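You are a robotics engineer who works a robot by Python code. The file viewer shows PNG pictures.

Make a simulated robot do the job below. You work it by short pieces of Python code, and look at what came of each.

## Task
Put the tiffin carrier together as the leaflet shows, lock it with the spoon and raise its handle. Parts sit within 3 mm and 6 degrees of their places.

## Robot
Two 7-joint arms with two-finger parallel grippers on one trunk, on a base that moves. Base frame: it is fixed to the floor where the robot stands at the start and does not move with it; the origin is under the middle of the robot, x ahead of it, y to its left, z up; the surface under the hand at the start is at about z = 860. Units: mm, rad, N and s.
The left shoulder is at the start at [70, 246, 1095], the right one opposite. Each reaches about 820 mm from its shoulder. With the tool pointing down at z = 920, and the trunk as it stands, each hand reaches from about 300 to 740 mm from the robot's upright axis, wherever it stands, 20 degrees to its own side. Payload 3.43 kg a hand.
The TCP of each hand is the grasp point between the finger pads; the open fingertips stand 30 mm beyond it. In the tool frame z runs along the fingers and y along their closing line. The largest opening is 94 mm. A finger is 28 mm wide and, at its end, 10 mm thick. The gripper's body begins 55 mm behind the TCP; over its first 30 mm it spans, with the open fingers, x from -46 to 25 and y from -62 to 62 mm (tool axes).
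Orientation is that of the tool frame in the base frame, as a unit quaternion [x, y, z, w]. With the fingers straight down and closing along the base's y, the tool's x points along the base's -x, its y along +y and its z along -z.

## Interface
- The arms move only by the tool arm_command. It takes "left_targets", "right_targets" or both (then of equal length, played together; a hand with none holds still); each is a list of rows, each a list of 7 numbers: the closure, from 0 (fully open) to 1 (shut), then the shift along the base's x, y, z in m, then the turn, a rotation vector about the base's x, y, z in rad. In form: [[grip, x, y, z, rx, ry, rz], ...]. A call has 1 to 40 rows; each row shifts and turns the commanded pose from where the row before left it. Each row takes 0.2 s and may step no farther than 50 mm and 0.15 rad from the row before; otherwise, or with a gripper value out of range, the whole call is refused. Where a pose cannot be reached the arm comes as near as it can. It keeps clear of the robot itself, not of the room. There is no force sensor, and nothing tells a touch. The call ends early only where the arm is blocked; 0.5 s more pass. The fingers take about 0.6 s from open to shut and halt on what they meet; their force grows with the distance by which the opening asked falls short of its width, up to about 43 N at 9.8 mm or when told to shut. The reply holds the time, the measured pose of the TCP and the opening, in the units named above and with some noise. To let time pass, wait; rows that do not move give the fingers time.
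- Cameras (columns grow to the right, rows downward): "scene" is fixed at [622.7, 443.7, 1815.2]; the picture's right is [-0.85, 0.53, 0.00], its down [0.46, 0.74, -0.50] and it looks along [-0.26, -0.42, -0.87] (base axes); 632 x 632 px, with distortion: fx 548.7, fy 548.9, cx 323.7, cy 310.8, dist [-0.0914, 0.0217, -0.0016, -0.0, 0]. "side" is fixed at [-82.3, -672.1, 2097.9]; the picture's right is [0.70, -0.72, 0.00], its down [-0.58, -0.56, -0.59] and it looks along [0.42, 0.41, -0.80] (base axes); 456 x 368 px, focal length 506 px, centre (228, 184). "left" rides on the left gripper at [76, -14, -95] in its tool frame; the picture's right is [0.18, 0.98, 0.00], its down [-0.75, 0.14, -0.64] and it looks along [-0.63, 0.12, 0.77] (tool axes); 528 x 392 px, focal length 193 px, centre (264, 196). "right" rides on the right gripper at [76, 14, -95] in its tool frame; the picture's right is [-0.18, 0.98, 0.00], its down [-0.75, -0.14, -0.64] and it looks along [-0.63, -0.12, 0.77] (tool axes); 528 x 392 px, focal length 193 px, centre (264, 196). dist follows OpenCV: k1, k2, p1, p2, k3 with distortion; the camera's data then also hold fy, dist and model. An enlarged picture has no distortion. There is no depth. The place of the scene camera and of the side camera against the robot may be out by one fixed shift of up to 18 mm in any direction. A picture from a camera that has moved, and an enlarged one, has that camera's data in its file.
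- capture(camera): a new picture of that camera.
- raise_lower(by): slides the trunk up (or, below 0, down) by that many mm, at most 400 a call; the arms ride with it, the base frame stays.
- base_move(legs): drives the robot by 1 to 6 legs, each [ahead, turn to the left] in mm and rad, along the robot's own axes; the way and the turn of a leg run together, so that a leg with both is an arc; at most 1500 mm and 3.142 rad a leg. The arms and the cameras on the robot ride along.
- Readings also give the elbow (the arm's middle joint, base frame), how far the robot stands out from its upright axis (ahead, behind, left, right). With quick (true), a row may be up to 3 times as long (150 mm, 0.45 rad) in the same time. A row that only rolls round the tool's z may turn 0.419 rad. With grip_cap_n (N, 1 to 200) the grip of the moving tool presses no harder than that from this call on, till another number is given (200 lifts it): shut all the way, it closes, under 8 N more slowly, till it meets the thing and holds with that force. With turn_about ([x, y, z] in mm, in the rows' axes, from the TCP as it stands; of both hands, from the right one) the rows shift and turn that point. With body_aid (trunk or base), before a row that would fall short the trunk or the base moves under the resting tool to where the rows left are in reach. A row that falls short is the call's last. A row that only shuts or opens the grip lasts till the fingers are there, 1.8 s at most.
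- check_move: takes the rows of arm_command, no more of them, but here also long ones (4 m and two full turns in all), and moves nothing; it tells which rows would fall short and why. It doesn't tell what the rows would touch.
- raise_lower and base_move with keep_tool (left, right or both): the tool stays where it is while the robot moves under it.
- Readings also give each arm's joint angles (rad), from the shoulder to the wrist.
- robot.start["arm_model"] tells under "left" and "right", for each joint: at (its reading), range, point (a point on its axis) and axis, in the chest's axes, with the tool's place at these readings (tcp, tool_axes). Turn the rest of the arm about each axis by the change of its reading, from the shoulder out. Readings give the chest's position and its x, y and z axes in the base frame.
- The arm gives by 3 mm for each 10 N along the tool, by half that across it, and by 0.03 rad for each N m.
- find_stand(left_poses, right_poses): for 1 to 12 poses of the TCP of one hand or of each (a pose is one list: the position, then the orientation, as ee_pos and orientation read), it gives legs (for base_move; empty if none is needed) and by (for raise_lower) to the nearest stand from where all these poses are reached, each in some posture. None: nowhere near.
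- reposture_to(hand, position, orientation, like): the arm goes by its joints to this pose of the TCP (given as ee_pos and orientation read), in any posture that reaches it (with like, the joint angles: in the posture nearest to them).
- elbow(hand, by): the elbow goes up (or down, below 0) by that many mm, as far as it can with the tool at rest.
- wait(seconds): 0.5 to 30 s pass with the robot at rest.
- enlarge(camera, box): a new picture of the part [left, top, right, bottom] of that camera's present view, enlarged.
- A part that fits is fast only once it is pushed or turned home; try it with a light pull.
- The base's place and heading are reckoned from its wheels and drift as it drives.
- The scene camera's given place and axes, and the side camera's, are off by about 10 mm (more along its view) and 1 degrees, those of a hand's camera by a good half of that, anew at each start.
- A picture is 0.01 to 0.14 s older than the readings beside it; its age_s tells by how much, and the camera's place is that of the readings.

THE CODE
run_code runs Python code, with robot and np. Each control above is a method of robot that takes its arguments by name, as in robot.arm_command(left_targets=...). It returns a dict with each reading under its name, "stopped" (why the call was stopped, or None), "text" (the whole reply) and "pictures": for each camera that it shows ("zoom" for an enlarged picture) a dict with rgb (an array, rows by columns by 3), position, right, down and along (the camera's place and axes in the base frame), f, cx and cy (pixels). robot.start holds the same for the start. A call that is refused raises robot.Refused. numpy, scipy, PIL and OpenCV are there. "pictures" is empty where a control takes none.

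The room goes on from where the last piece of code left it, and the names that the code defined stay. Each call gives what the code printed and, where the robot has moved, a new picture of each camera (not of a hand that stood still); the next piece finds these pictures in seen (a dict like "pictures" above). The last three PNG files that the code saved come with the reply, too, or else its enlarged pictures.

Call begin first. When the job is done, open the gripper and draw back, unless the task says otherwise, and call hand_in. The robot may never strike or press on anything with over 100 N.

Request:
begin()

```text
The code runs in /workdir/runs/start0.
time: 0.0
left_ee_pos: [449.0, 377.4, 1229.6]
left_orientation: [0.0, 1.0, 0.0, 0.0]
left_opening: 93.9
left_joint angles: [2.96, -0.086, -0.482, 1.405, 0.806, -1.972, 0.19]
left_elbow: [149.1, 236.4, 1375.3]
right_ee_pos: [560.4, -46.3, 1196.0]
right_orientation: [-0.001, 1.0, 0.0, -0.001]
right_opening: 94.0
right_joint angles: [2.473, -0.162, 0.49, 0.735, 0.571, -2.162, 1.208]
right_elbow: [267.0, -185.7, 1301.6]
trunk travel left (down, up): [-675.0, 165.0]
robot x, y, heading: [0.7, 1.7, 0.0]
stands out: [617.0, 272.0, 440.0, 309.0]
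chest position: [-0.1, 0.3, 1094.0]
chest axes: [[1.0, 0.0, -0.0001], [0.0, 1.0, -0.0001], [0.0001, 0.0001, 1.0]]
at 0 s; pictures: scene, right, left, side
```

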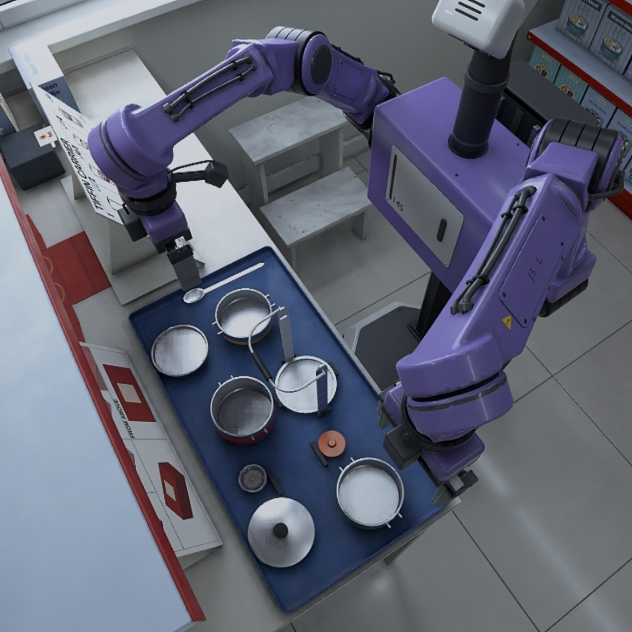

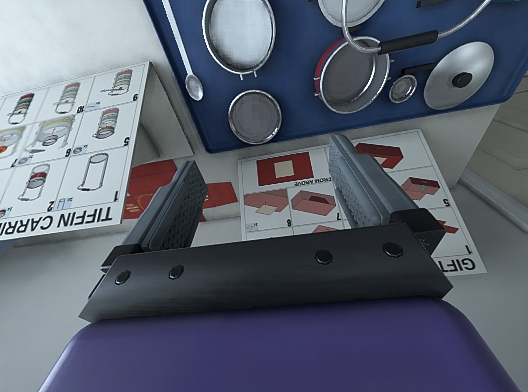

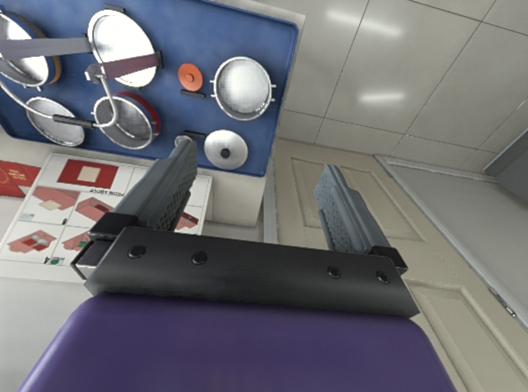

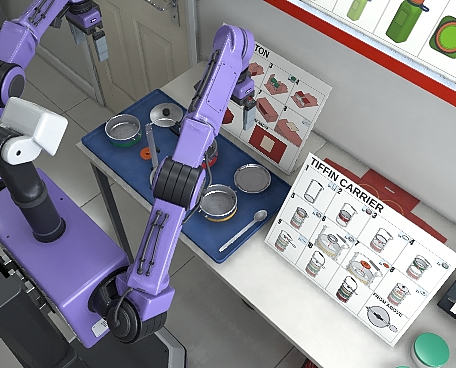

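```python
r=robot.enlarge(camera="side", box=[260,145,456,350])
from PIL import Image
def save(r,name,cam='zoom'):
    Image.fromarray(r['pictures'][cam]['rgb']).save(name)
save(r,'a.png'); print(r['pictures']['zoom']['rgb'].shape)
r=robot.enlarge(camera="scene", box=[120,240,440,620]); save(r,'b.png')
print(robot.start.keys()); print(robot.start['arm_model'])
print(r['text'])
```

```text
(368, 456, 3)
dict_keys(['stopped', 'text', 'time', 'left_ee_pos', 'left_orientation', 'left_opening', 'left_joint angles', 'left_elbow', 'right_ee_pos', 'right_orientation', 'right_opening', 'right_joint angles', 'right_elbow', 'trunk travel left (down, up)', 'robot x, y, heading', 'stands out', 'chest position', 'chest axes', 'pictures', 'arm_model'])
{'left': {'at': [2.96008, -0.08587, -0.48136, 1.40482, 0.80634, -1.97187, 0.19007], 'range': [[-1.15192, 2.96706], [-0.40143, 2.56563], [-2.56563, 2.56563], [0.03491, 2.51327], [-2.86234, 2.86234], [-2.86234, 2.86234], [-3.00197, 3.00197]], 'point': [[69.8, 177.0, 0.1], [69.8, 246.2, 0.1], [85.5, 238.7, 85.2], [148.0, 235.0, 280.3], [244.9, 277.4, 314.1], [448.8, 377.6, 323.8], [448.8, 377.6, 268.8]], 'axis': [[0.0, -1.0, -0.0001], [-0.9836, 0.0, 0.1804], [-0.1797, 0.0859, -0.98], [-0.4417, 0.8831, 0.1584], [-0.8966, -0.4408, -0.0428], [-0.1637, -0.8503, 0.5002], [-0.0003, 0.0, 1.0]], 'slides': [False, False, False, False, False, False, False], 'tcp': [448.8, 377.6, 133.8], 'tool_axes': [[-1.0, 0.0001, -0.0003], [0.0001, 1.0, 0.0], [0.0003, 0.0, -1.0]]}, 'right': {'at': [2.47348, -0.16284, 0.49114, 0.73531, 0.57002, -2.16194, 1.20759], 'range': [[-1.15192, 2.96706], [-0.40143, 2.56563], [-2.56563, 2.56563], [0.03491, 2.51327], [-2.86234, 2.86234], [-2.86234, 2.86234], [-3.00197, 3.00197]], 'point': [[69.8, -177.2, 0.1], [69.8, -246.4, 0.1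], [122.9, -232.3, 67.3], [265.9, -185.7, 206.4], [358.7, -146.4, 253.1], [560.2, -48.1, 291.3], [560.2, -48.0, 236.3]], 'axis': [[0.0, -1.0, -0.0001], [0.7851, 0.0001, -0.6193], [0.6111, 0.1621, 0.7748], [-0.4588, 0.8701, 0.1799], [0.8859, 0.4324, 0.168], [0.8096, -0.3075, -0.5], [0.0003, 0.0002, -1.0]], 'slides': [False, False, False, False, False, False, False], 'tcp': [560.2, -48.0, 101.3], 'tool_axes': [[-1.0, 0.0, -0.0003], [0.0, 1.0, 0.0002], [0.0003, 0.0002, -1.0]]}}
1.60 times; it has an f, cx and cy of its own
at 0 s; pictures: a.png, b.png
```

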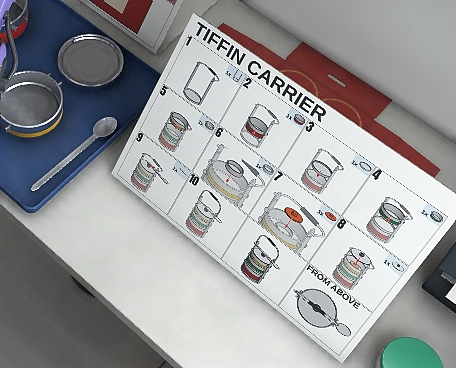

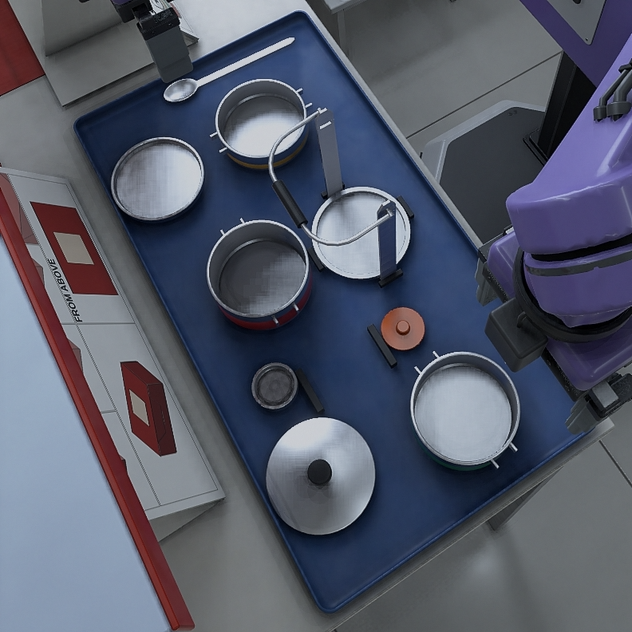

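```python
for i,b in enumerate([[295,160,371,222],[350,175,426,237],[370,215,446,277]]):
    r=robot.enlarge(camera="side", box=b); 
    Image.fromarray(r['pictures']['zoom']['rgb']).resize((912,736),Image.LANCZOS).save(f'z{i}.png')
```

```text
at 0 s; pictures: z0.png, z1.png, z2.png
```

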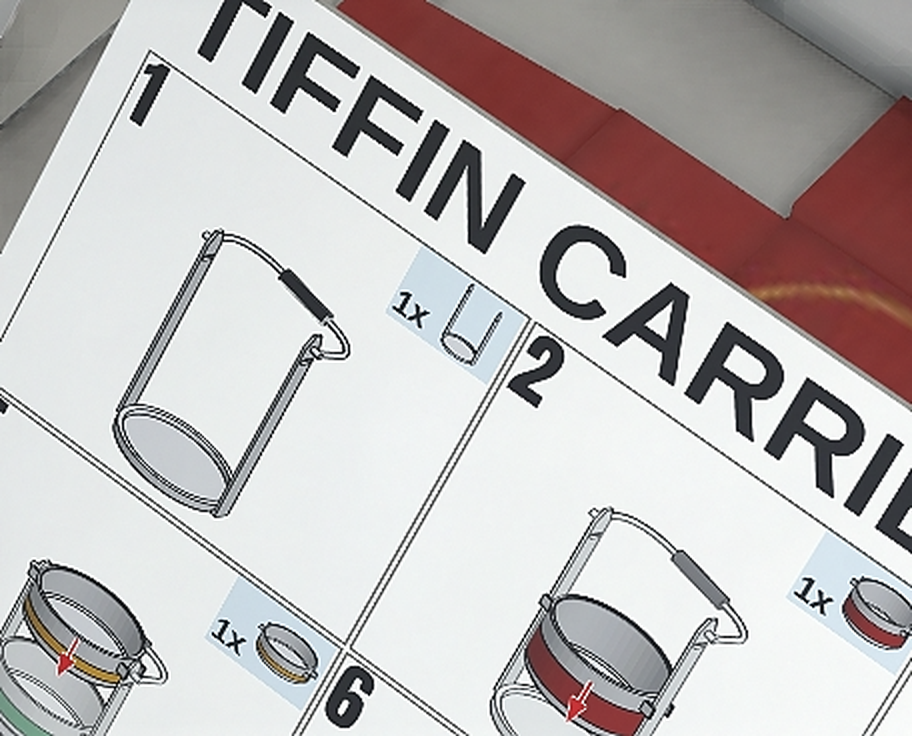

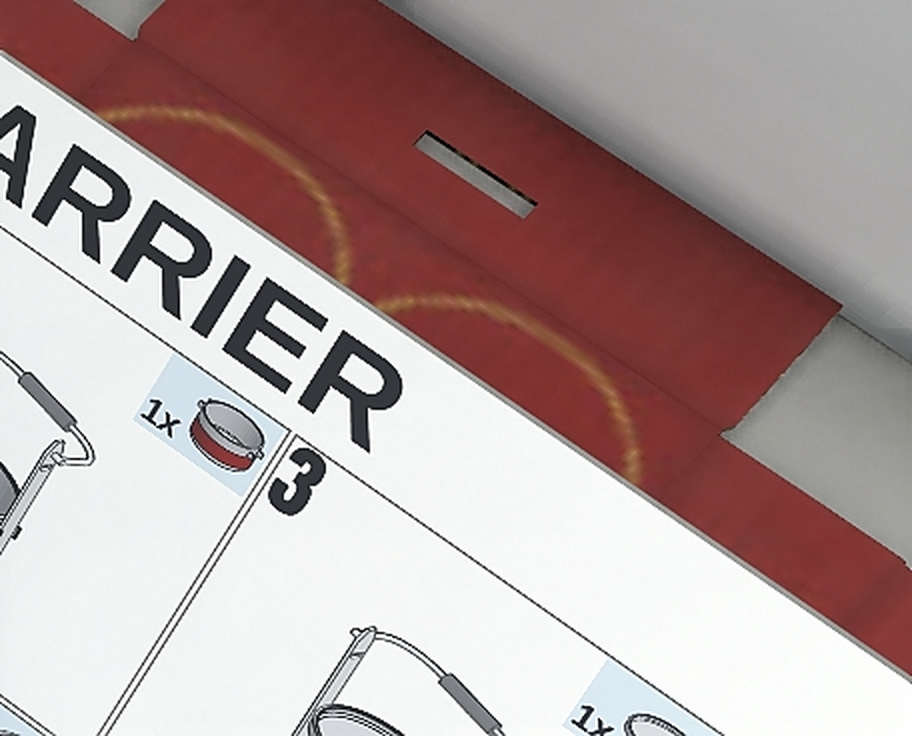

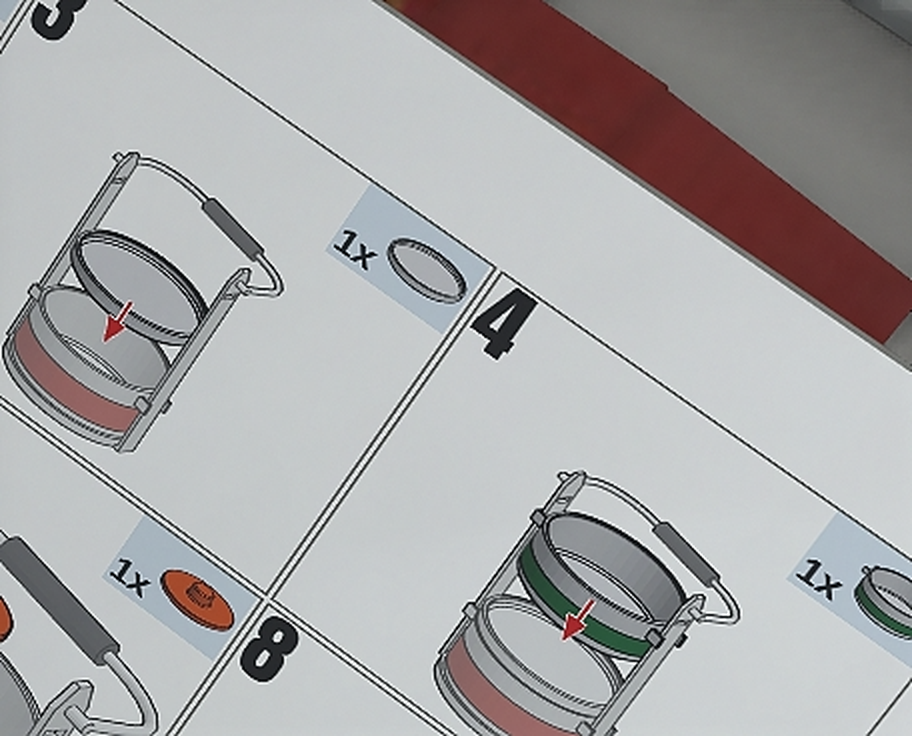

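```python
for i,b in enumerate([[280,195,356,257],[325,222,401,284],[360,250,436,312]]):
    r=robot.enlarge(camera="side", box=b); 
    Image.fromarray(r['pictures']['zoom']['rgb']).resize((1140,920),Image.LANCZOS).save(f'z{i}.png')
```

```text
at 0 s; pictures: z0.png, z1.png, z2.png
```

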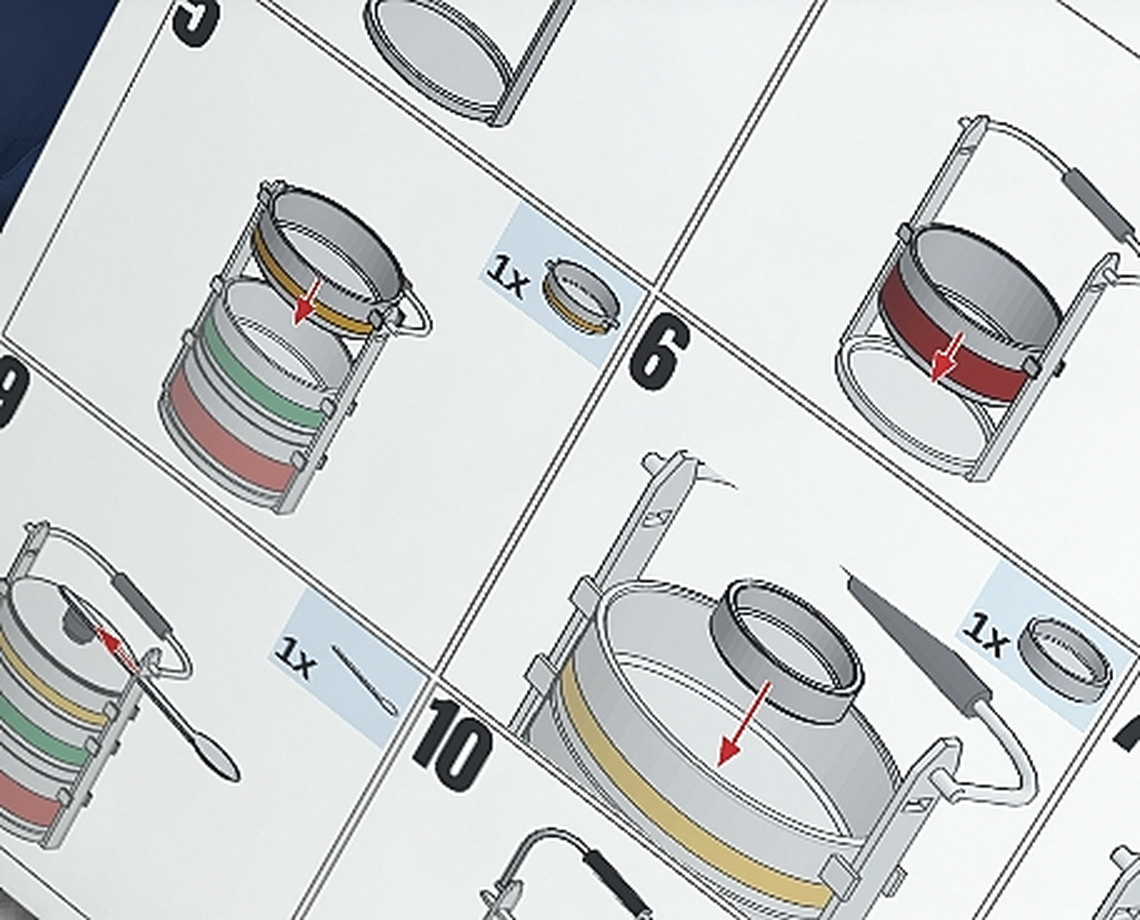

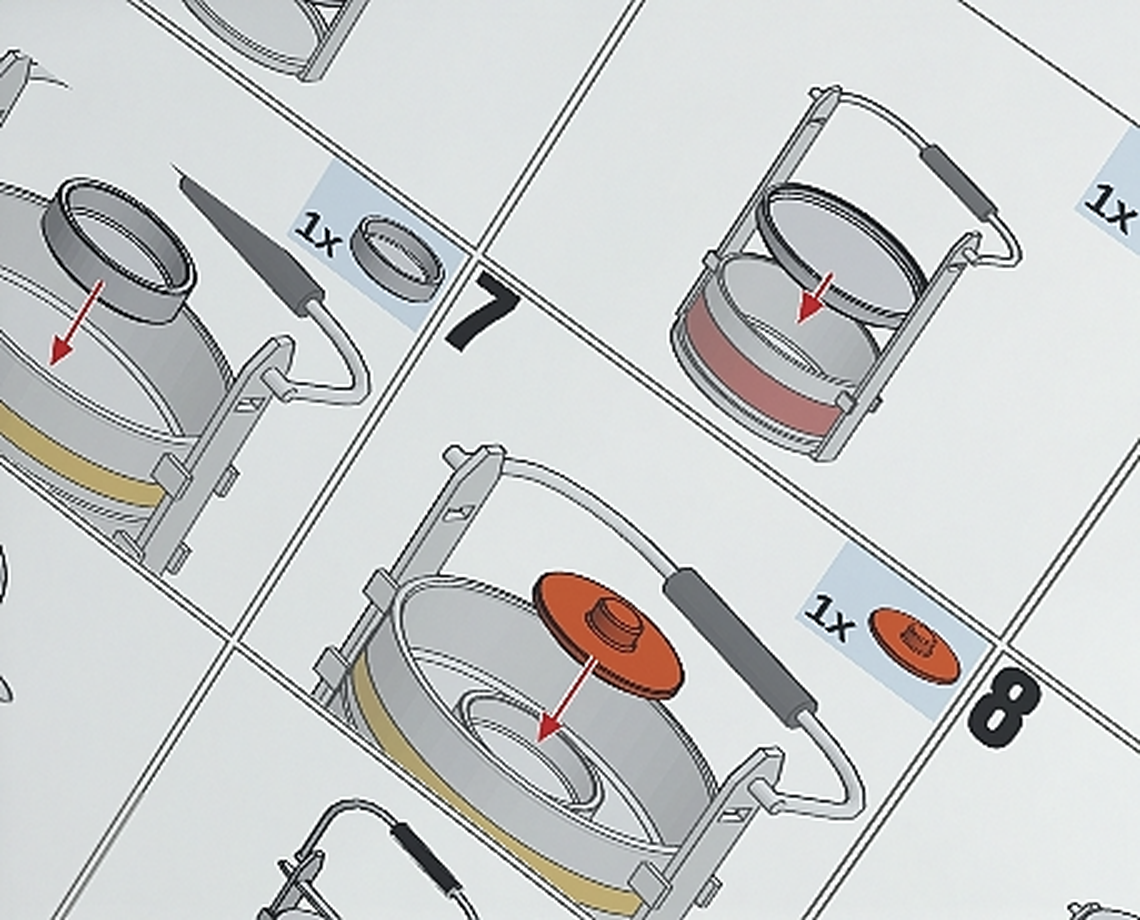

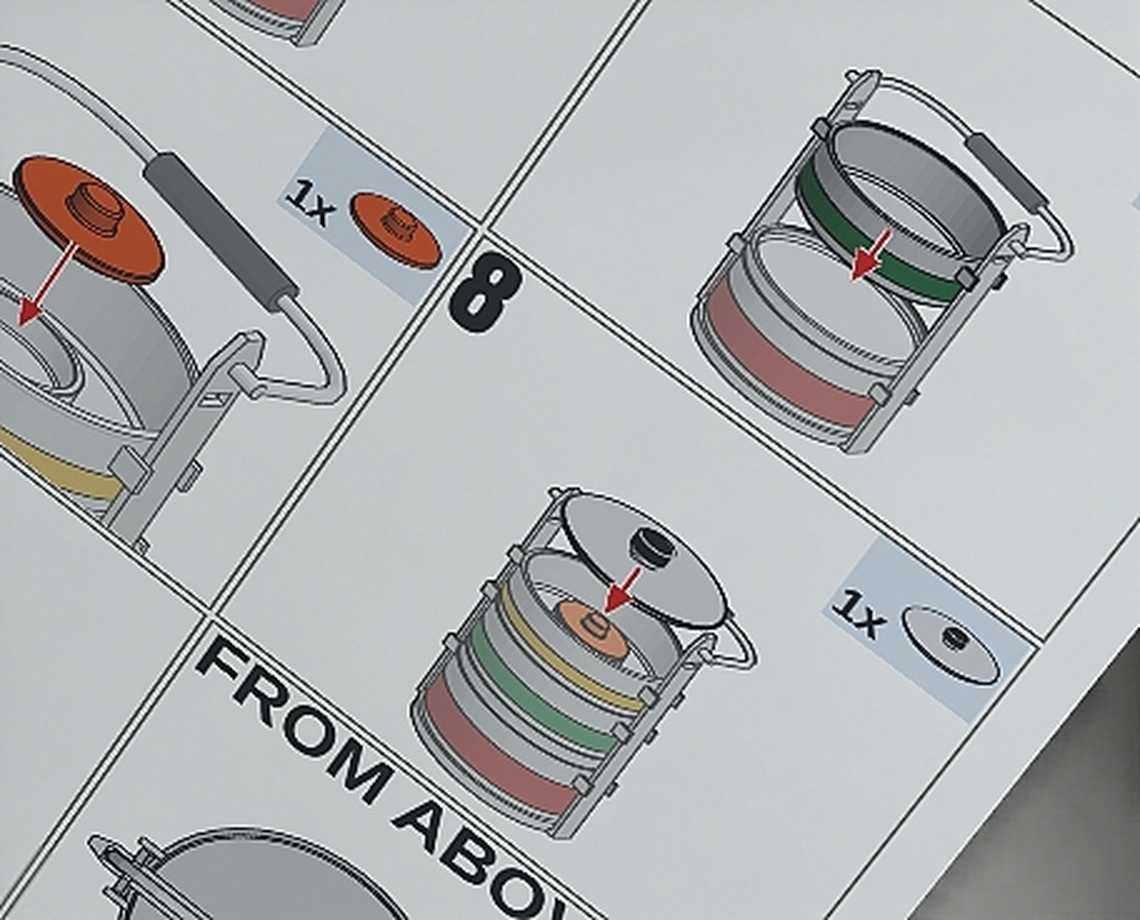

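```python
for i,b in enumerate([[266,220,342,282],[305,252,381,314],[345,283,421,345]]):
    r=robot.enlarge(camera="side", box=b); 
    Image.fromarray(r['pictures']['zoom']['rgb']).resize((1140,920),Image.LANCZOS).save(f'y{i}.png')
```

```text
at 0 s; pictures: y0.png, y1.png, y2.png
```

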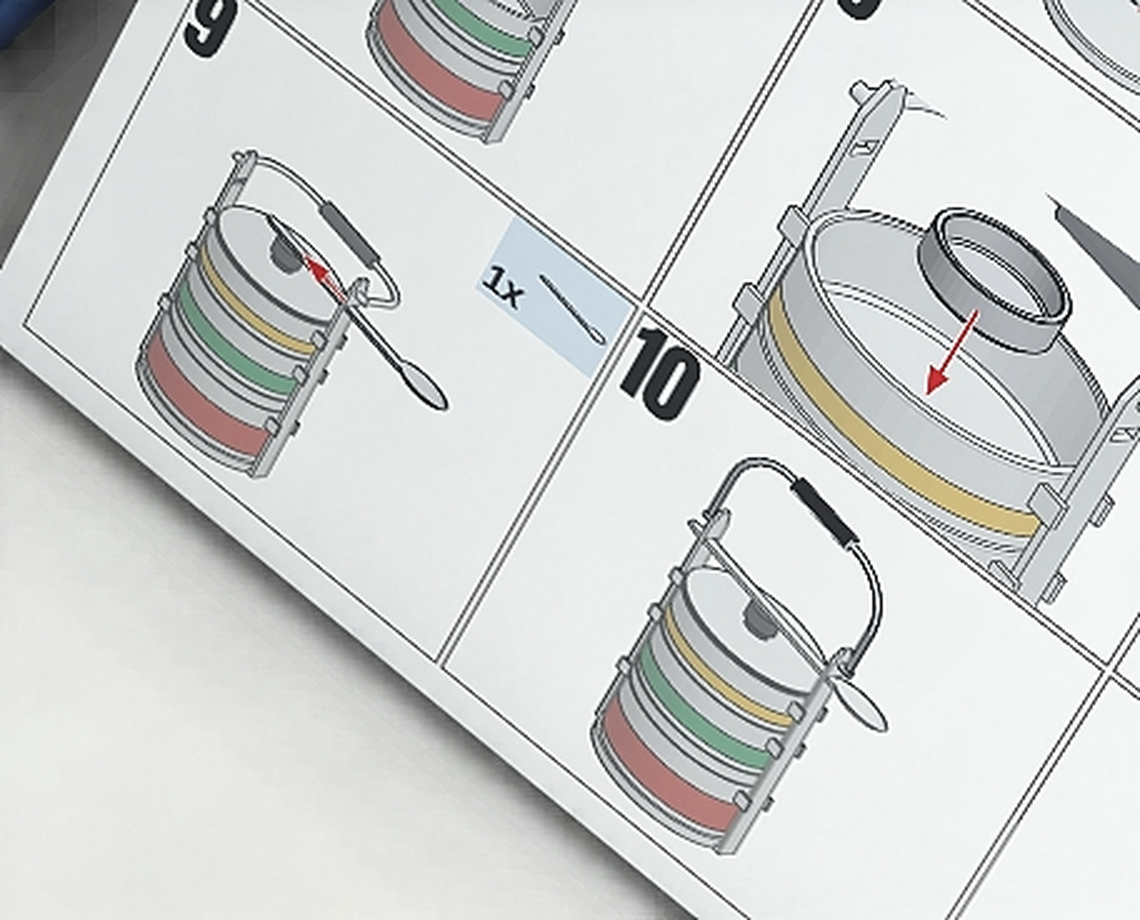

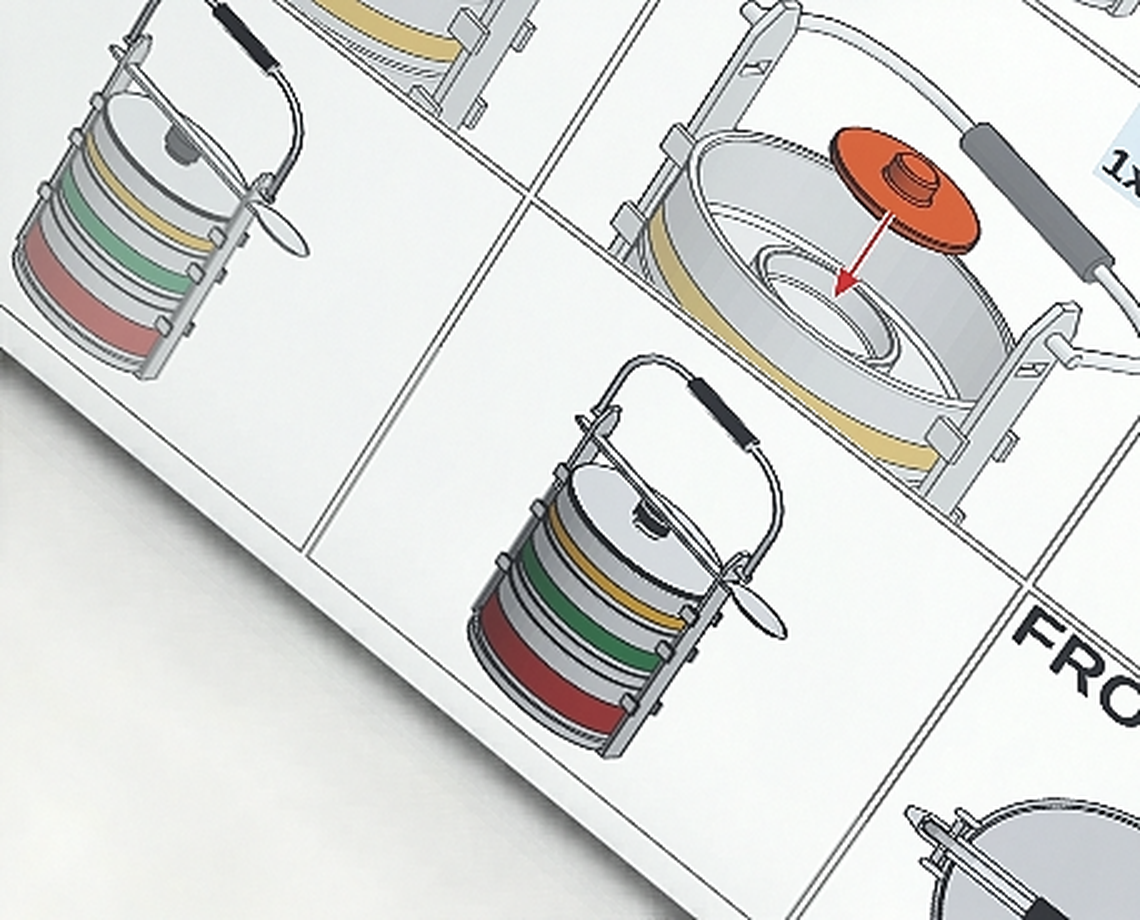

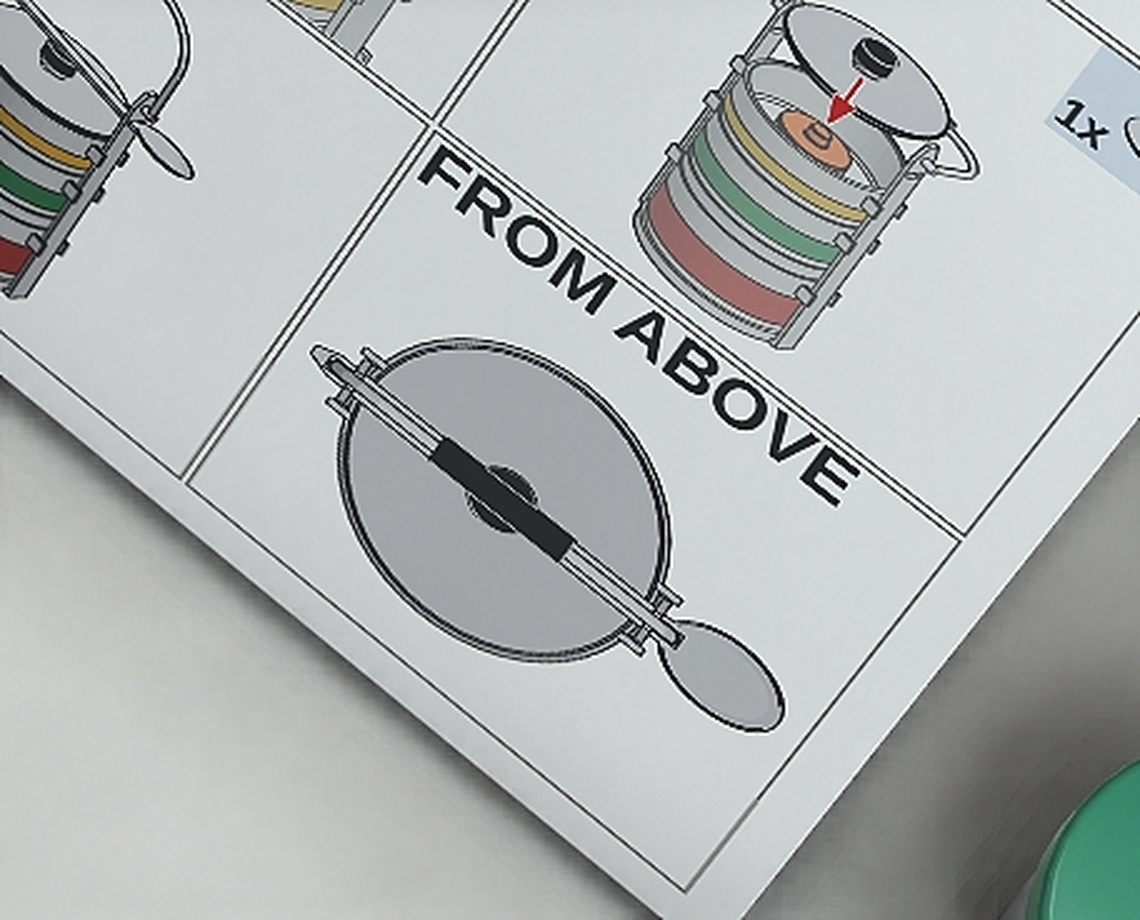

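```python
def zoom(cam,box,name,scale=1.5):
    r=robot.enlarge(camera=cam, box=[int(v) for v in box]); p=r['pictures']['zoom']
    im=Image.fromarray(p['rgb']); im.resize((int(im.width*scale),int(im.height*scale)),Image.LANCZOS).save(name)
    return p
p=zoom('scene',[235,295,365,425],'z0.png')
print({k:v for k,v in p.items() if k!='rgb'})
p=zoom('scene',[140,250,290,400],'z1.png')
p=zoom('scene',[230,410,410,590],'z2.png')
print({k:v for k,v in robot.start['pictures']['scene'].items() if k!='rgb'})
print({k:v for k,v in robot.start['pictures']['left'].items() if k!='rgb'})
```

```text
{'position': array([ 622.7,  443.7, 1815.2]), 'right': array([-0.8477,  0.5305,  0.    ]), 'down': array([ 0.4607,  0.7362, -0.4958]), 'along': array([-0.263 , -0.4203, -0.8684]), 'f': 2650.2, 'cx': 431.4, 'cy': 76.3, 'age_s': 0.075}
{'position': array([ 622.7,  443.7, 1815.2]), 'right': array([-0.8477,  0.5305,  0.    ]), 'down': array([ 0.4607,  0.7362, -0.4958]), 'along': array([-0.263 , -0.4203, -0.8684]), 'f': 548.7, 'cx': 323.7, 'cy': 310.8, 'fy': 548.9, 'dist': array([-0.0914,  0.0217, -0.0016, -0.    ,  0.    ]), 'model': 'radial', 'age_s': 0.075}
{'position': array([ 373.7,  364.1, 1323. ]), 'right': array([-1.836e-01,  9.830e-01, -9.000e-04]), 'down': array([0.7537, 0.1415, 0.6419]), 'along': array([ 0.631 ,  0.1172, -0.7668]), 'f': 192.6, 'cx': 264.0, 'cy': 196.0, 'age_s': 0.025}
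at 0 s; pictures: z0.png, z1.png, z2.png
```

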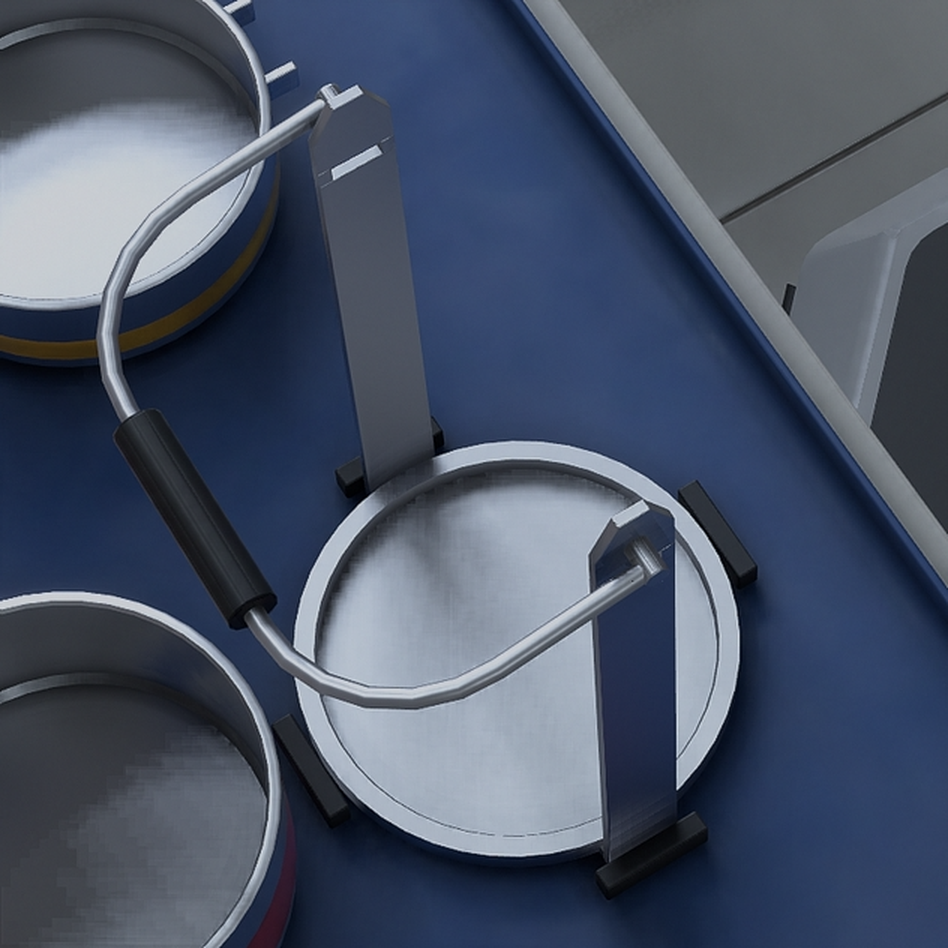

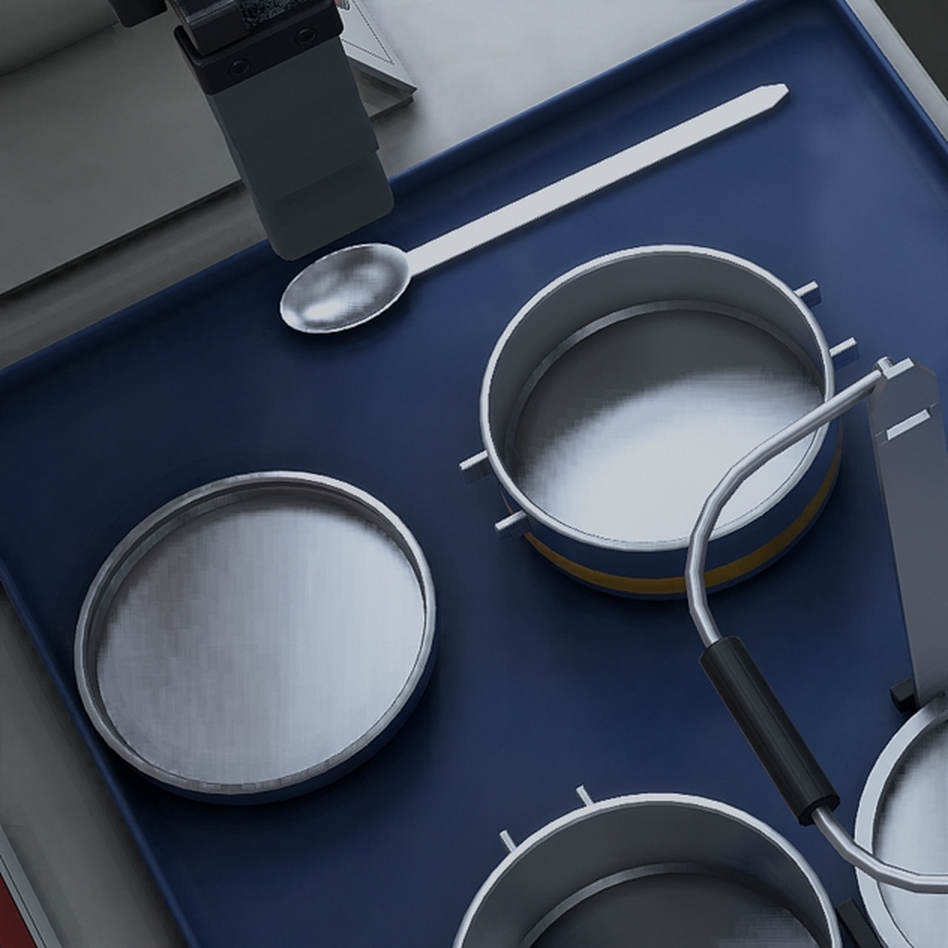

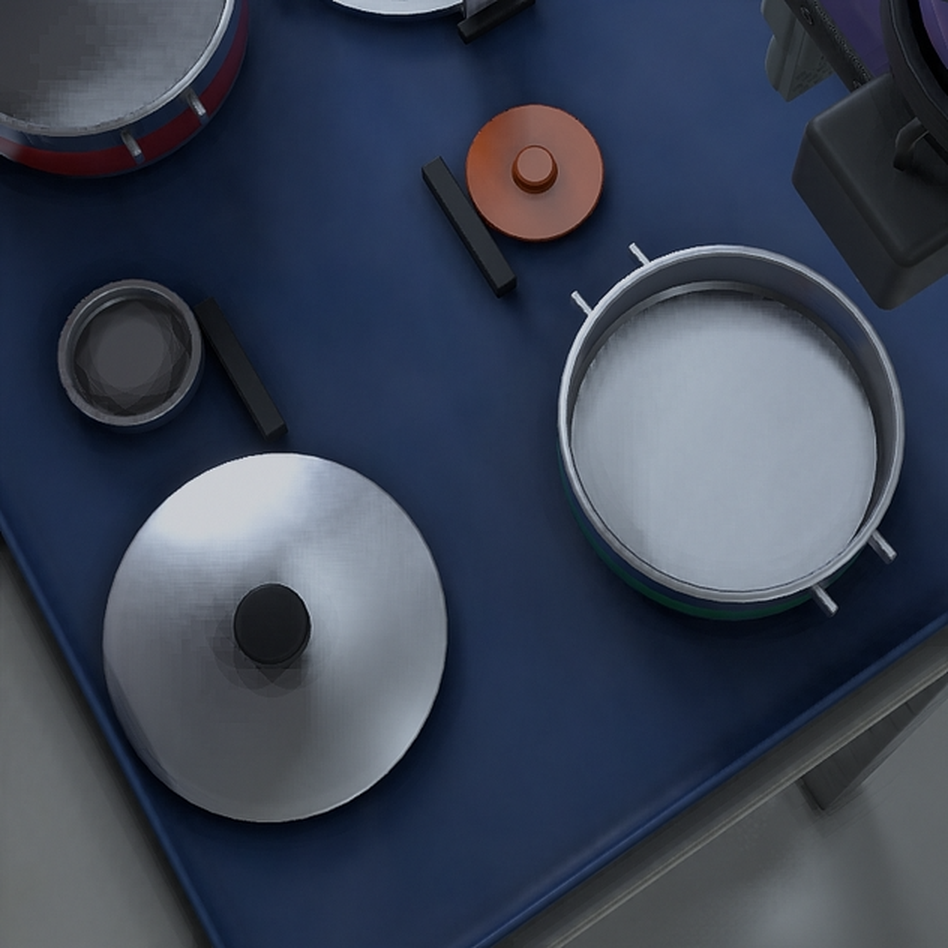

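```python
import cv2, time
from scipy.spatial.transform import Rotation as Rot
from scipy.optimize import least_squares
np.set_printoptions(precision=2,suppress=True,linewidth=160)
def ray(p,u,v):
    if 'dist' in p:
        K=np.array([[p['f'],0,p['cx']],[0,p.get('fy',p['f']),p['cy']],[0,0,1]])
        x,y=cv2.undistortPoints(np.array([[[u,v]]],float),K,np.array(p['dist']))[0,0]
    else:
        x=(u-p['cx'])/p['f']; y=(v-p['cy'])/p['f']
    d=x*np.array(p['right'])+y*np.array(p['down'])+np.array(p['along'])
    return np.array(p['position'],float),d/np.linalg.norm(d)
def onz(p,u,v,z):
    o,d=ray(p,u,v); return o+d*(z-o[2])/d[2]
def proj(p,P):
    P=np.atleast_2d(np.array(P,float))-p['position']
    x=P@p['right']/(P@p['along']); y=P@p['down']/(P@p['along'])
    if 'dist' in p:
        k1,k2,p1,p2,k3=p['dist']; r2=x*x+y*y; s=1+k1*r2+k2*r2*r2
        x,y=x*s+2*p1*x*y+p2*(r2+2*x*x), y*s+p1*(r2+2*y*y)+2*p2*x*y
    return np.stack([p['f']*x+p['cx'],p.get('fy',p['f'])*y+p['cy']],1)
def tri(rays):
    A=np.zeros((3,3));b=np.zeros(3)
    for o,d in rays:
        M=np.eye(3)-np.outer(d,d);A+=M;b+=M@o
    X=np.linalg.solve(A,b)
    return X,[float(np.linalg.norm(np.cross(X-o,d))) for o,d in rays]
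S=robot.start['pictures']['scene']
for n,(u,v,z) in dict(frame=(306,384,868),red=(242,406,915),yellow=(243,313,895),green=(370,491,900),plate=(180,350,875),cup=(252,478,880),olid=(332,443,870),lid=(281,531,875),sp_bowl=(194,296,868),sp_tip=(263,265,865),blk1=(318,453,868),blk2=(276,483,868),trayA=(128,315,865),trayB=(272,247,865),trayC=(287,614,865)).items():
    print(n,onz(S,u,v,z))
```

```text
frame [446.36 100.12 868.  ]
red [570.16  93.68 915.  ]
yellow [478.7  -80.14 895.  ]
green [461.24 328.22 900.  ]
plate [616.19 -83.71 875.  ]
cup [614.44 202.38 880.  ]
olid [465.69 220.2  870.  ]
lid [615.77 301.64 875.  ]
sp_bowl [ 540.67 -183.57  868.  ]
sp_tip [ 384.21 -177.41  865.  ]
blk1 [495.6  221.84 868.  ]
blk2 [583.6  228.22 868.  ]
trayA [ 673.4  -216.24  865.  ]
trayB [ 345.37 -208.04  865.  ]
trayC [670.51 412.81 865.  ]
at 0 s; pictures: none, as the robot has not moved
```

```python
for i in range(5):
    r=robot.wait(seconds=0.5); print(r['left_ee_pos'],r['left_orientation'],r['right_ee_pos'],r['right_orientation'],r['robot x, y, heading'],r['chest position'])
for i in range(3):
    r=robot.capture(camera='right'); p=r['pictures']['right']; print(r.keys() if i==0 else '', p['position'],p['along'].tolist())
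print(r['text'])
```

```text
[449.0, 377.4, 1229.6] [0.0, 1.0, 0.0, 0.0] [560.4, -46.3, 1195.9] [-0.001, 1.0, 0.0, -0.001] [0.7, 1.7, 0.0] [-0.1, 0.3, 1094.0]
[449.0, 377.4, 1229.6] [0.0, 1.0, 0.0, 0.0] [560.4, -46.3, 1196.0] [-0.001, 1.0, 0.0, -0.001] [0.7, 1.7, 0.0] [-0.1, 0.3, 1094.0]
[449.0, 377.4, 1229.6] [0.0, 1.0, 0.0, 0.0] [560.4, -46.3, 1196.0] [-0.001, 1.0, 0.0, -0.001] [0.7, 1.7, 0.0] [-0.1, 0.3, 1094.0]
[449.0, 377.4, 1229.6] [0.0, 1.0, 0.0, 0.0] [560.4, -46.3, 1196.0] [-0.001, 1.0, 0.0, -0.001] [0.7, 1.7, 0.0] [-0.1, 0.3, 1094.0]
[449.0, 377.4, 1229.6] [0.0, 1.0, 0.0, 0.0] [560.4, -46.3, 1196.0] [-0.001, 1.0, 0.0, -0.001] [0.7, 1.7, 0.0] [-0.1, 0.3, 1094.0]
dict_keys(['stopped', 'text', 'taken', 'pictures']) [ 483.4  -33.6 1291.3] [0.6317, -0.1171, -0.7663]
 [ 483.4  -33.6 1291.3] [0.6317, -0.1171, -0.7663]
 [ 483.4  -33.6 1291.3] [0.6317, -0.1171, -0.7663]
taken
at 3 s; pictures: scene, side
```

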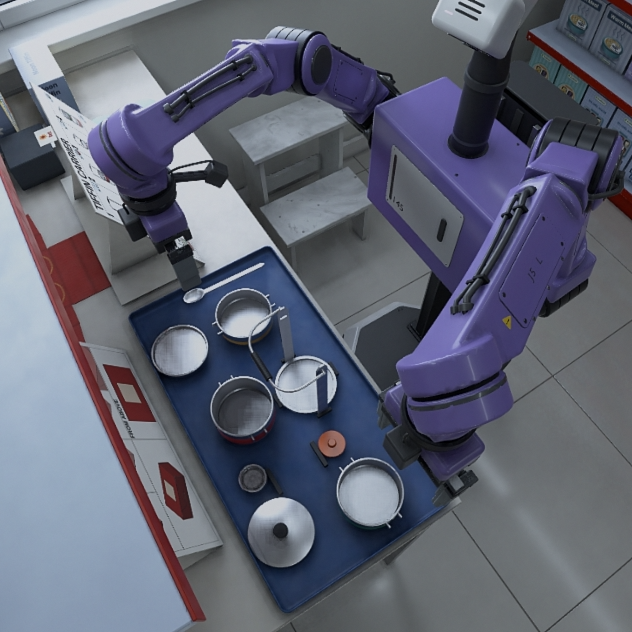

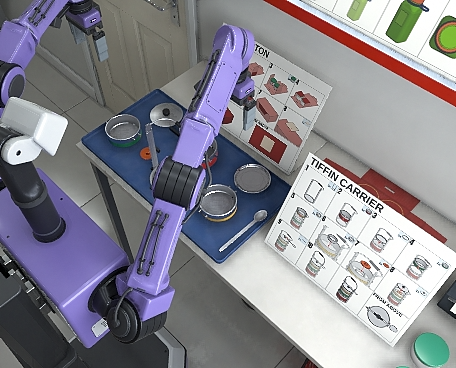

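```python
Z=dict(position=S['position'],right=S['right'],down=S['down'],along=S['along'],f=2650.2*1.5,cx=431.4*1.5,cy=76.3*1.5)
for foot,top in [((642,842),(630,512)),((398,475),(343,97))]:
    F=onz(Z,*foot,866); o,d=ray(Z,*top); X,e=tri([(o,d),(F,np.array([0,0,1.]))]); print(F,X,e)
for z in (1030,1050,1070): print(onz(Z,195,520,z))
R0=np.diag([-1.,1,-1])
def Rz(a): return Rot.from_euler('z',a,degrees=True).as_matrix()
def Rx(a): return Rot.from_euler('x',a,degrees=True).as_matrix()
def Ry(a): return Rot.from_euler('y',a,degrees=True).as_matrix()
last=dict(robot.start)
CMD={h:[np.array(robot.start[h+'_ee_pos'],float),R0.copy()] for h in('left','right')}
GR={'left':0.,'right':0.}
def pose(h): return np.array(last[h+'_ee_pos'],float),Rot.from_quat(last[h+'_orientation']).as_matrix()
def mkrows(h,P,R=None,step=30,rstep=0.12,grip=None,start=None):
    P0,Ra=start if start else CMD[h]
    R=Ra if R is None else R
    d=np.array(P,float)-P0; rv=Rot.from_matrix(R@Ra.T).as_rotvec()
    n=max(1,int(np.ceil(max(np.linalg.norm(d)/step,np.linalg.norm(rv)/rstep))))
    g=GR[h] if grip is None else grip
    return [[g,*(d/n/1000),*(rv/n)] for _ in range(n)],R
def send(h,rows,**kw):
    global last
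    rows=[[float(v) for v in r] for r in rows]
    for i in range(0,len(rows),40):
        r=robot.arm_command(**{h+'_targets':rows[i:i+40]},**kw); last=r
        if r['stopped']:
            print('STOPPED',r['stopped']); print(r['text']); CMD[h]=list(pose(h)); return False
    return True
def status(h):
    P,R=pose(h); print(h,'pos',P,'err',P-CMD[h][0],'rot err deg',np.degrees(Rot.from_matrix(R@CMD[h][1].T).as_rotvec()),'open',last[h+'_opening'],'q',np.array(last[h+'_joint angles']))
def move(h,P,R=None,step=30,rstep=0.12,grip=None,v=True,**kw):
    rows,R=mkrows(h,P,R,step,rstep,grip)
    if grip is not None: GR[h]=grip
    ok=send(h,rows,**kw)
    if ok: CMD[h]=[np.array(P,float),R]
    if v: status(h)
    if not ok: raise RuntimeError('stopped')
    return ok
def chk(h,poses):
    rows=[];st=CMD[h]
    for P,R in poses:
        d=np.array(P,float)-st[0]; rv=Rot.from_matrix(R@st[1].T).as_rotvec()
        rows.append([GR[h],*(d/1000),*rv]); st=[np.array(P,float),R]
    r=robot.check_move(**{h+'_targets':[[float(v) for v in r] for r in rows]}); print(r['text']); return r
zoom('scene',[85,150,235,300],'z0.png');zoom('side',[50,0,140,72],'z1.png',2);
chk('right',[([400,0,1200],Rz(0)@R0)]);chk('right',[([400,0,1200],Rz(90)@R0),([390,100,1200],Rz(90)@R0),([390,100,900],Rz(90)@R0)]);
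chk('right',[([400,0,1200],Rz(-90)@R0),([390,100,1200],Rz(-90)@R0),([390,100,900],Rz(-90)@R0)]);
chk('left',[([400,200,1200],Rz(90)@R0),([390,100,1200],Rz(90)@R0),([390,100,900],Rz(90)@R0)]);
chk('left',[([400,200,1200],Rz(-90)@R0),([390,100,1200],Rz(-90)@R0),([390,100,900],Rz(-90)@R0)]);
```

```text
[446.94 160.42 866.  ] [ 447.9   159.84 1066.94] [1.1172347229396276, 1.1172347229396078]
[448.01  41.76 866.  ] [ 448.57   41.51 1064.11] [0.610806790088014, 0.61080679008814]
[ 520.52   97.21 1030.  ]
[ 523.12  106.03 1050.  ]
[ 525.72  114.86 1070.  ]
every row is in reach
every row is in reach
right hand would fall short: row 3 (row 3: the arm would meet the robot's body; short by 8.0 mm and 0.0 rad; another posture of the arm reaches the last pose; with body_aid the robot looks for a place from which the rows are in reach)
left hand would fall short: row 1, 2, 3 (row 1: the arm would meet the robot's body; short by 133.0 mm and 1.117 rad; another posture of the arm reaches the last pose; with body_aid the robot looks for a place from which the rows are in reach)
left hand would fall short: row 1, 2, 3 (row 1: the arm would meet the robot's body; short by 133.0 mm and 1.117 rad; another posture of the arm reaches the last pose; with body_aid the robot looks for a place from which the rows are in reach)
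at 3 s; pictures: scene, side, z0.png, z1.png
```

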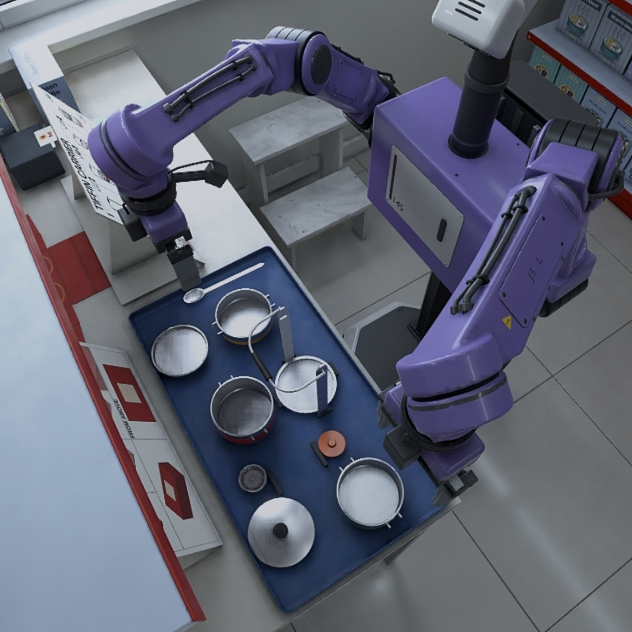

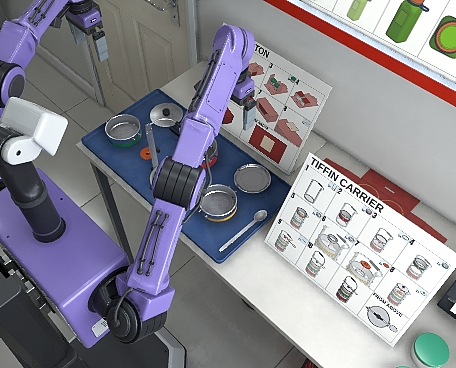

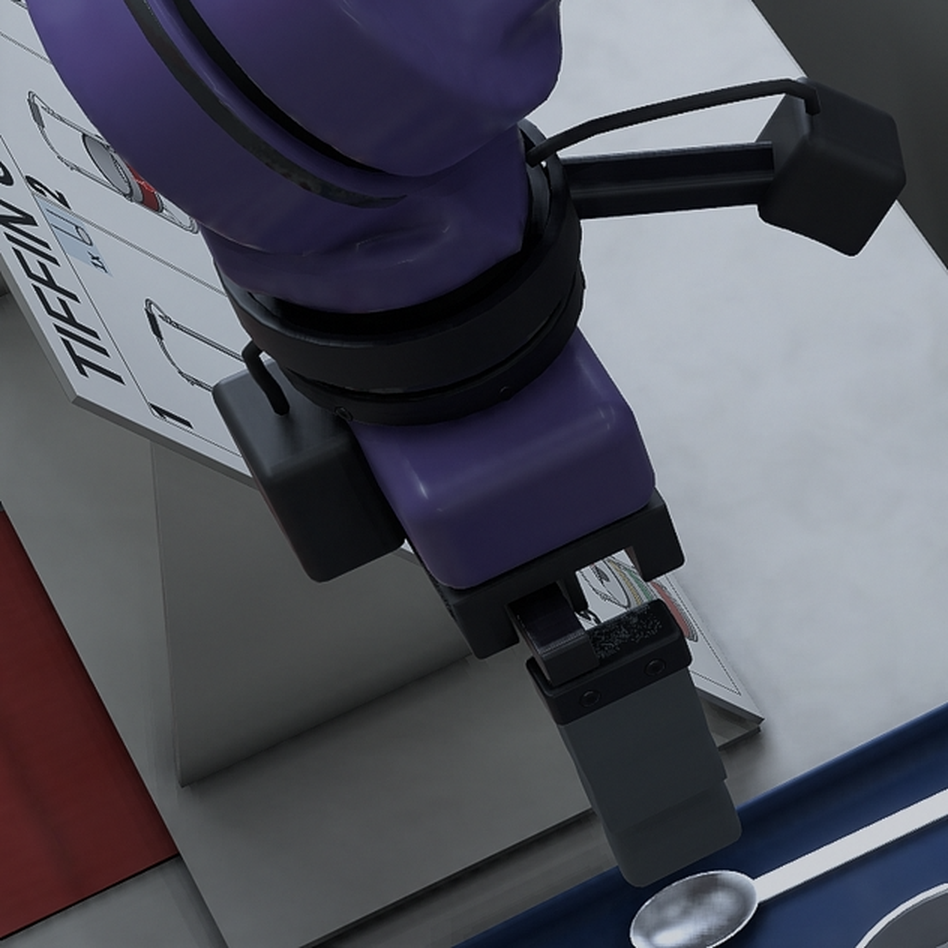

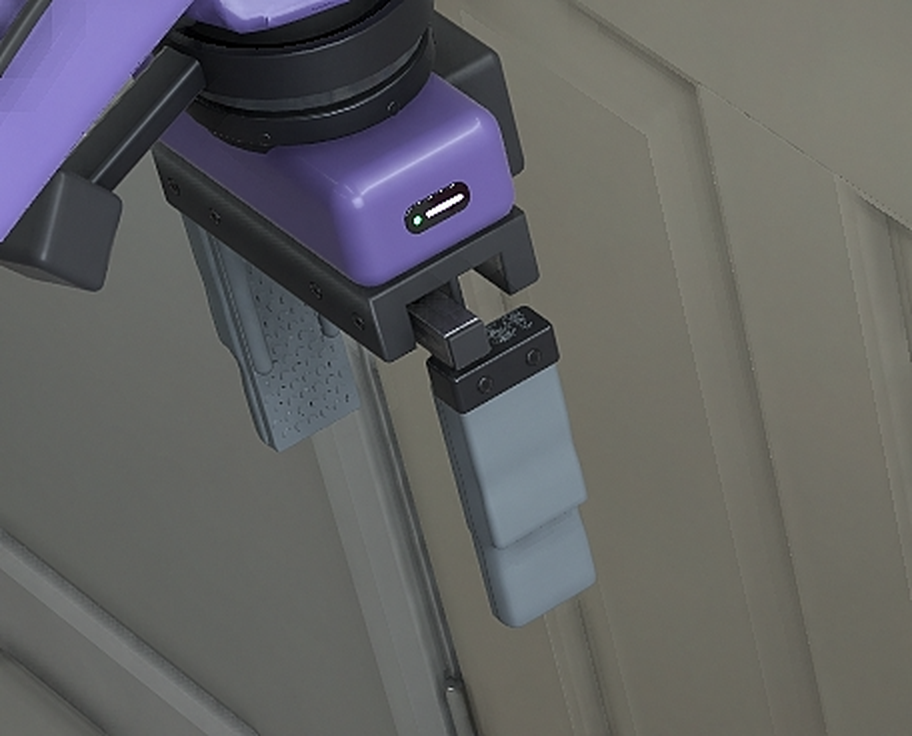

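```python
VIEWS=[]
def campose(h,p):
    # nominal tool pose from camera data
    s=1 if h=='right' else -1
    return p
def hires(cam,k=3,rows=2,cols=None,u0=0,v0=0):
    W,H=(528,392) if cam in('left','right') else ((632,632) if cam=='scene' else (456,368))
    tw,th=W/k,H/k; cols=cols or k
    out=None; tiles=[]
    for j in range(rows):
        for i in range(cols):
            box=[u0+i*tw,v0+j*th,u0+(i+1)*tw,v0+(j+1)*th]
            p=robot.enlarge(camera=cam,box=[int(round(b)) for b in box])['pictures']['zoom']; tiles.append(p)
    p0=tiles[0]; out=np.zeros((rows*H,cols*W,3),np.uint8)
    for p in tiles:
        s=p0['f']/p['f']; M=np.array([[s,0,p0['cx']-s*p['cx']],[0,s,p0['cy']-s*p['cy']]])
        w=cv2.warpAffine(p['rgb'],M,(cols*W,rows*H),flags=cv2.INTER_CUBIC,borderMode=cv2.BORDER_REPLICATE)
        m=cv2.warpAffine(np.ones((H,W),np.uint8),M,(cols*W,rows*H),flags=cv2.INTER_NEAREST)
        out[m>0]=w[m>0]
    q={k_:v for k_,v in p0.items() if k_!='rgb'}; q['rgb']=out; q['cam']=cam
    q['tiles']=[(t['f'],t['cx'],t['cy']) for t in tiles]
    if cam in('left','right'): q['tool']=pose(cam); q['cmd']=[c.copy() for c in CMD[cam]]; q['q']=np.array(last[cam+'_joint angles'])
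    return q
move('right',[400,0,1160],R0)
t=time.time(); v=hires('right',4,2); print(time.time()-t, v['tiles'], v['position']); VIEWS.append(v)
Image.fromarray(v['rgb']).save('v.png')
```

```text
right pos [ 400.5   -2.7 1160.2] err [ 0.5 -2.7  0.2] rot err deg [ 0.   -0.11  0.11] open 94.0 q [ 2.89  0.05  0.8   1.58  0.3  -1.71  1.33]
7.061288595199585 [(770.3, 1056.0, 784.0), (770.3, 528.0, 784.0), (770.3, 0.0, 784.0), (770.3, -528.0, 784.0), (770.3, 1056.0, 392.0), (770.3, 528.0, 392.0), (770.3, 0.0, 392.0), (770.3, -528.0, 392.0)] [ 322.7   13.1 1254.7]
at 4 s; pictures: scene, right, side
```

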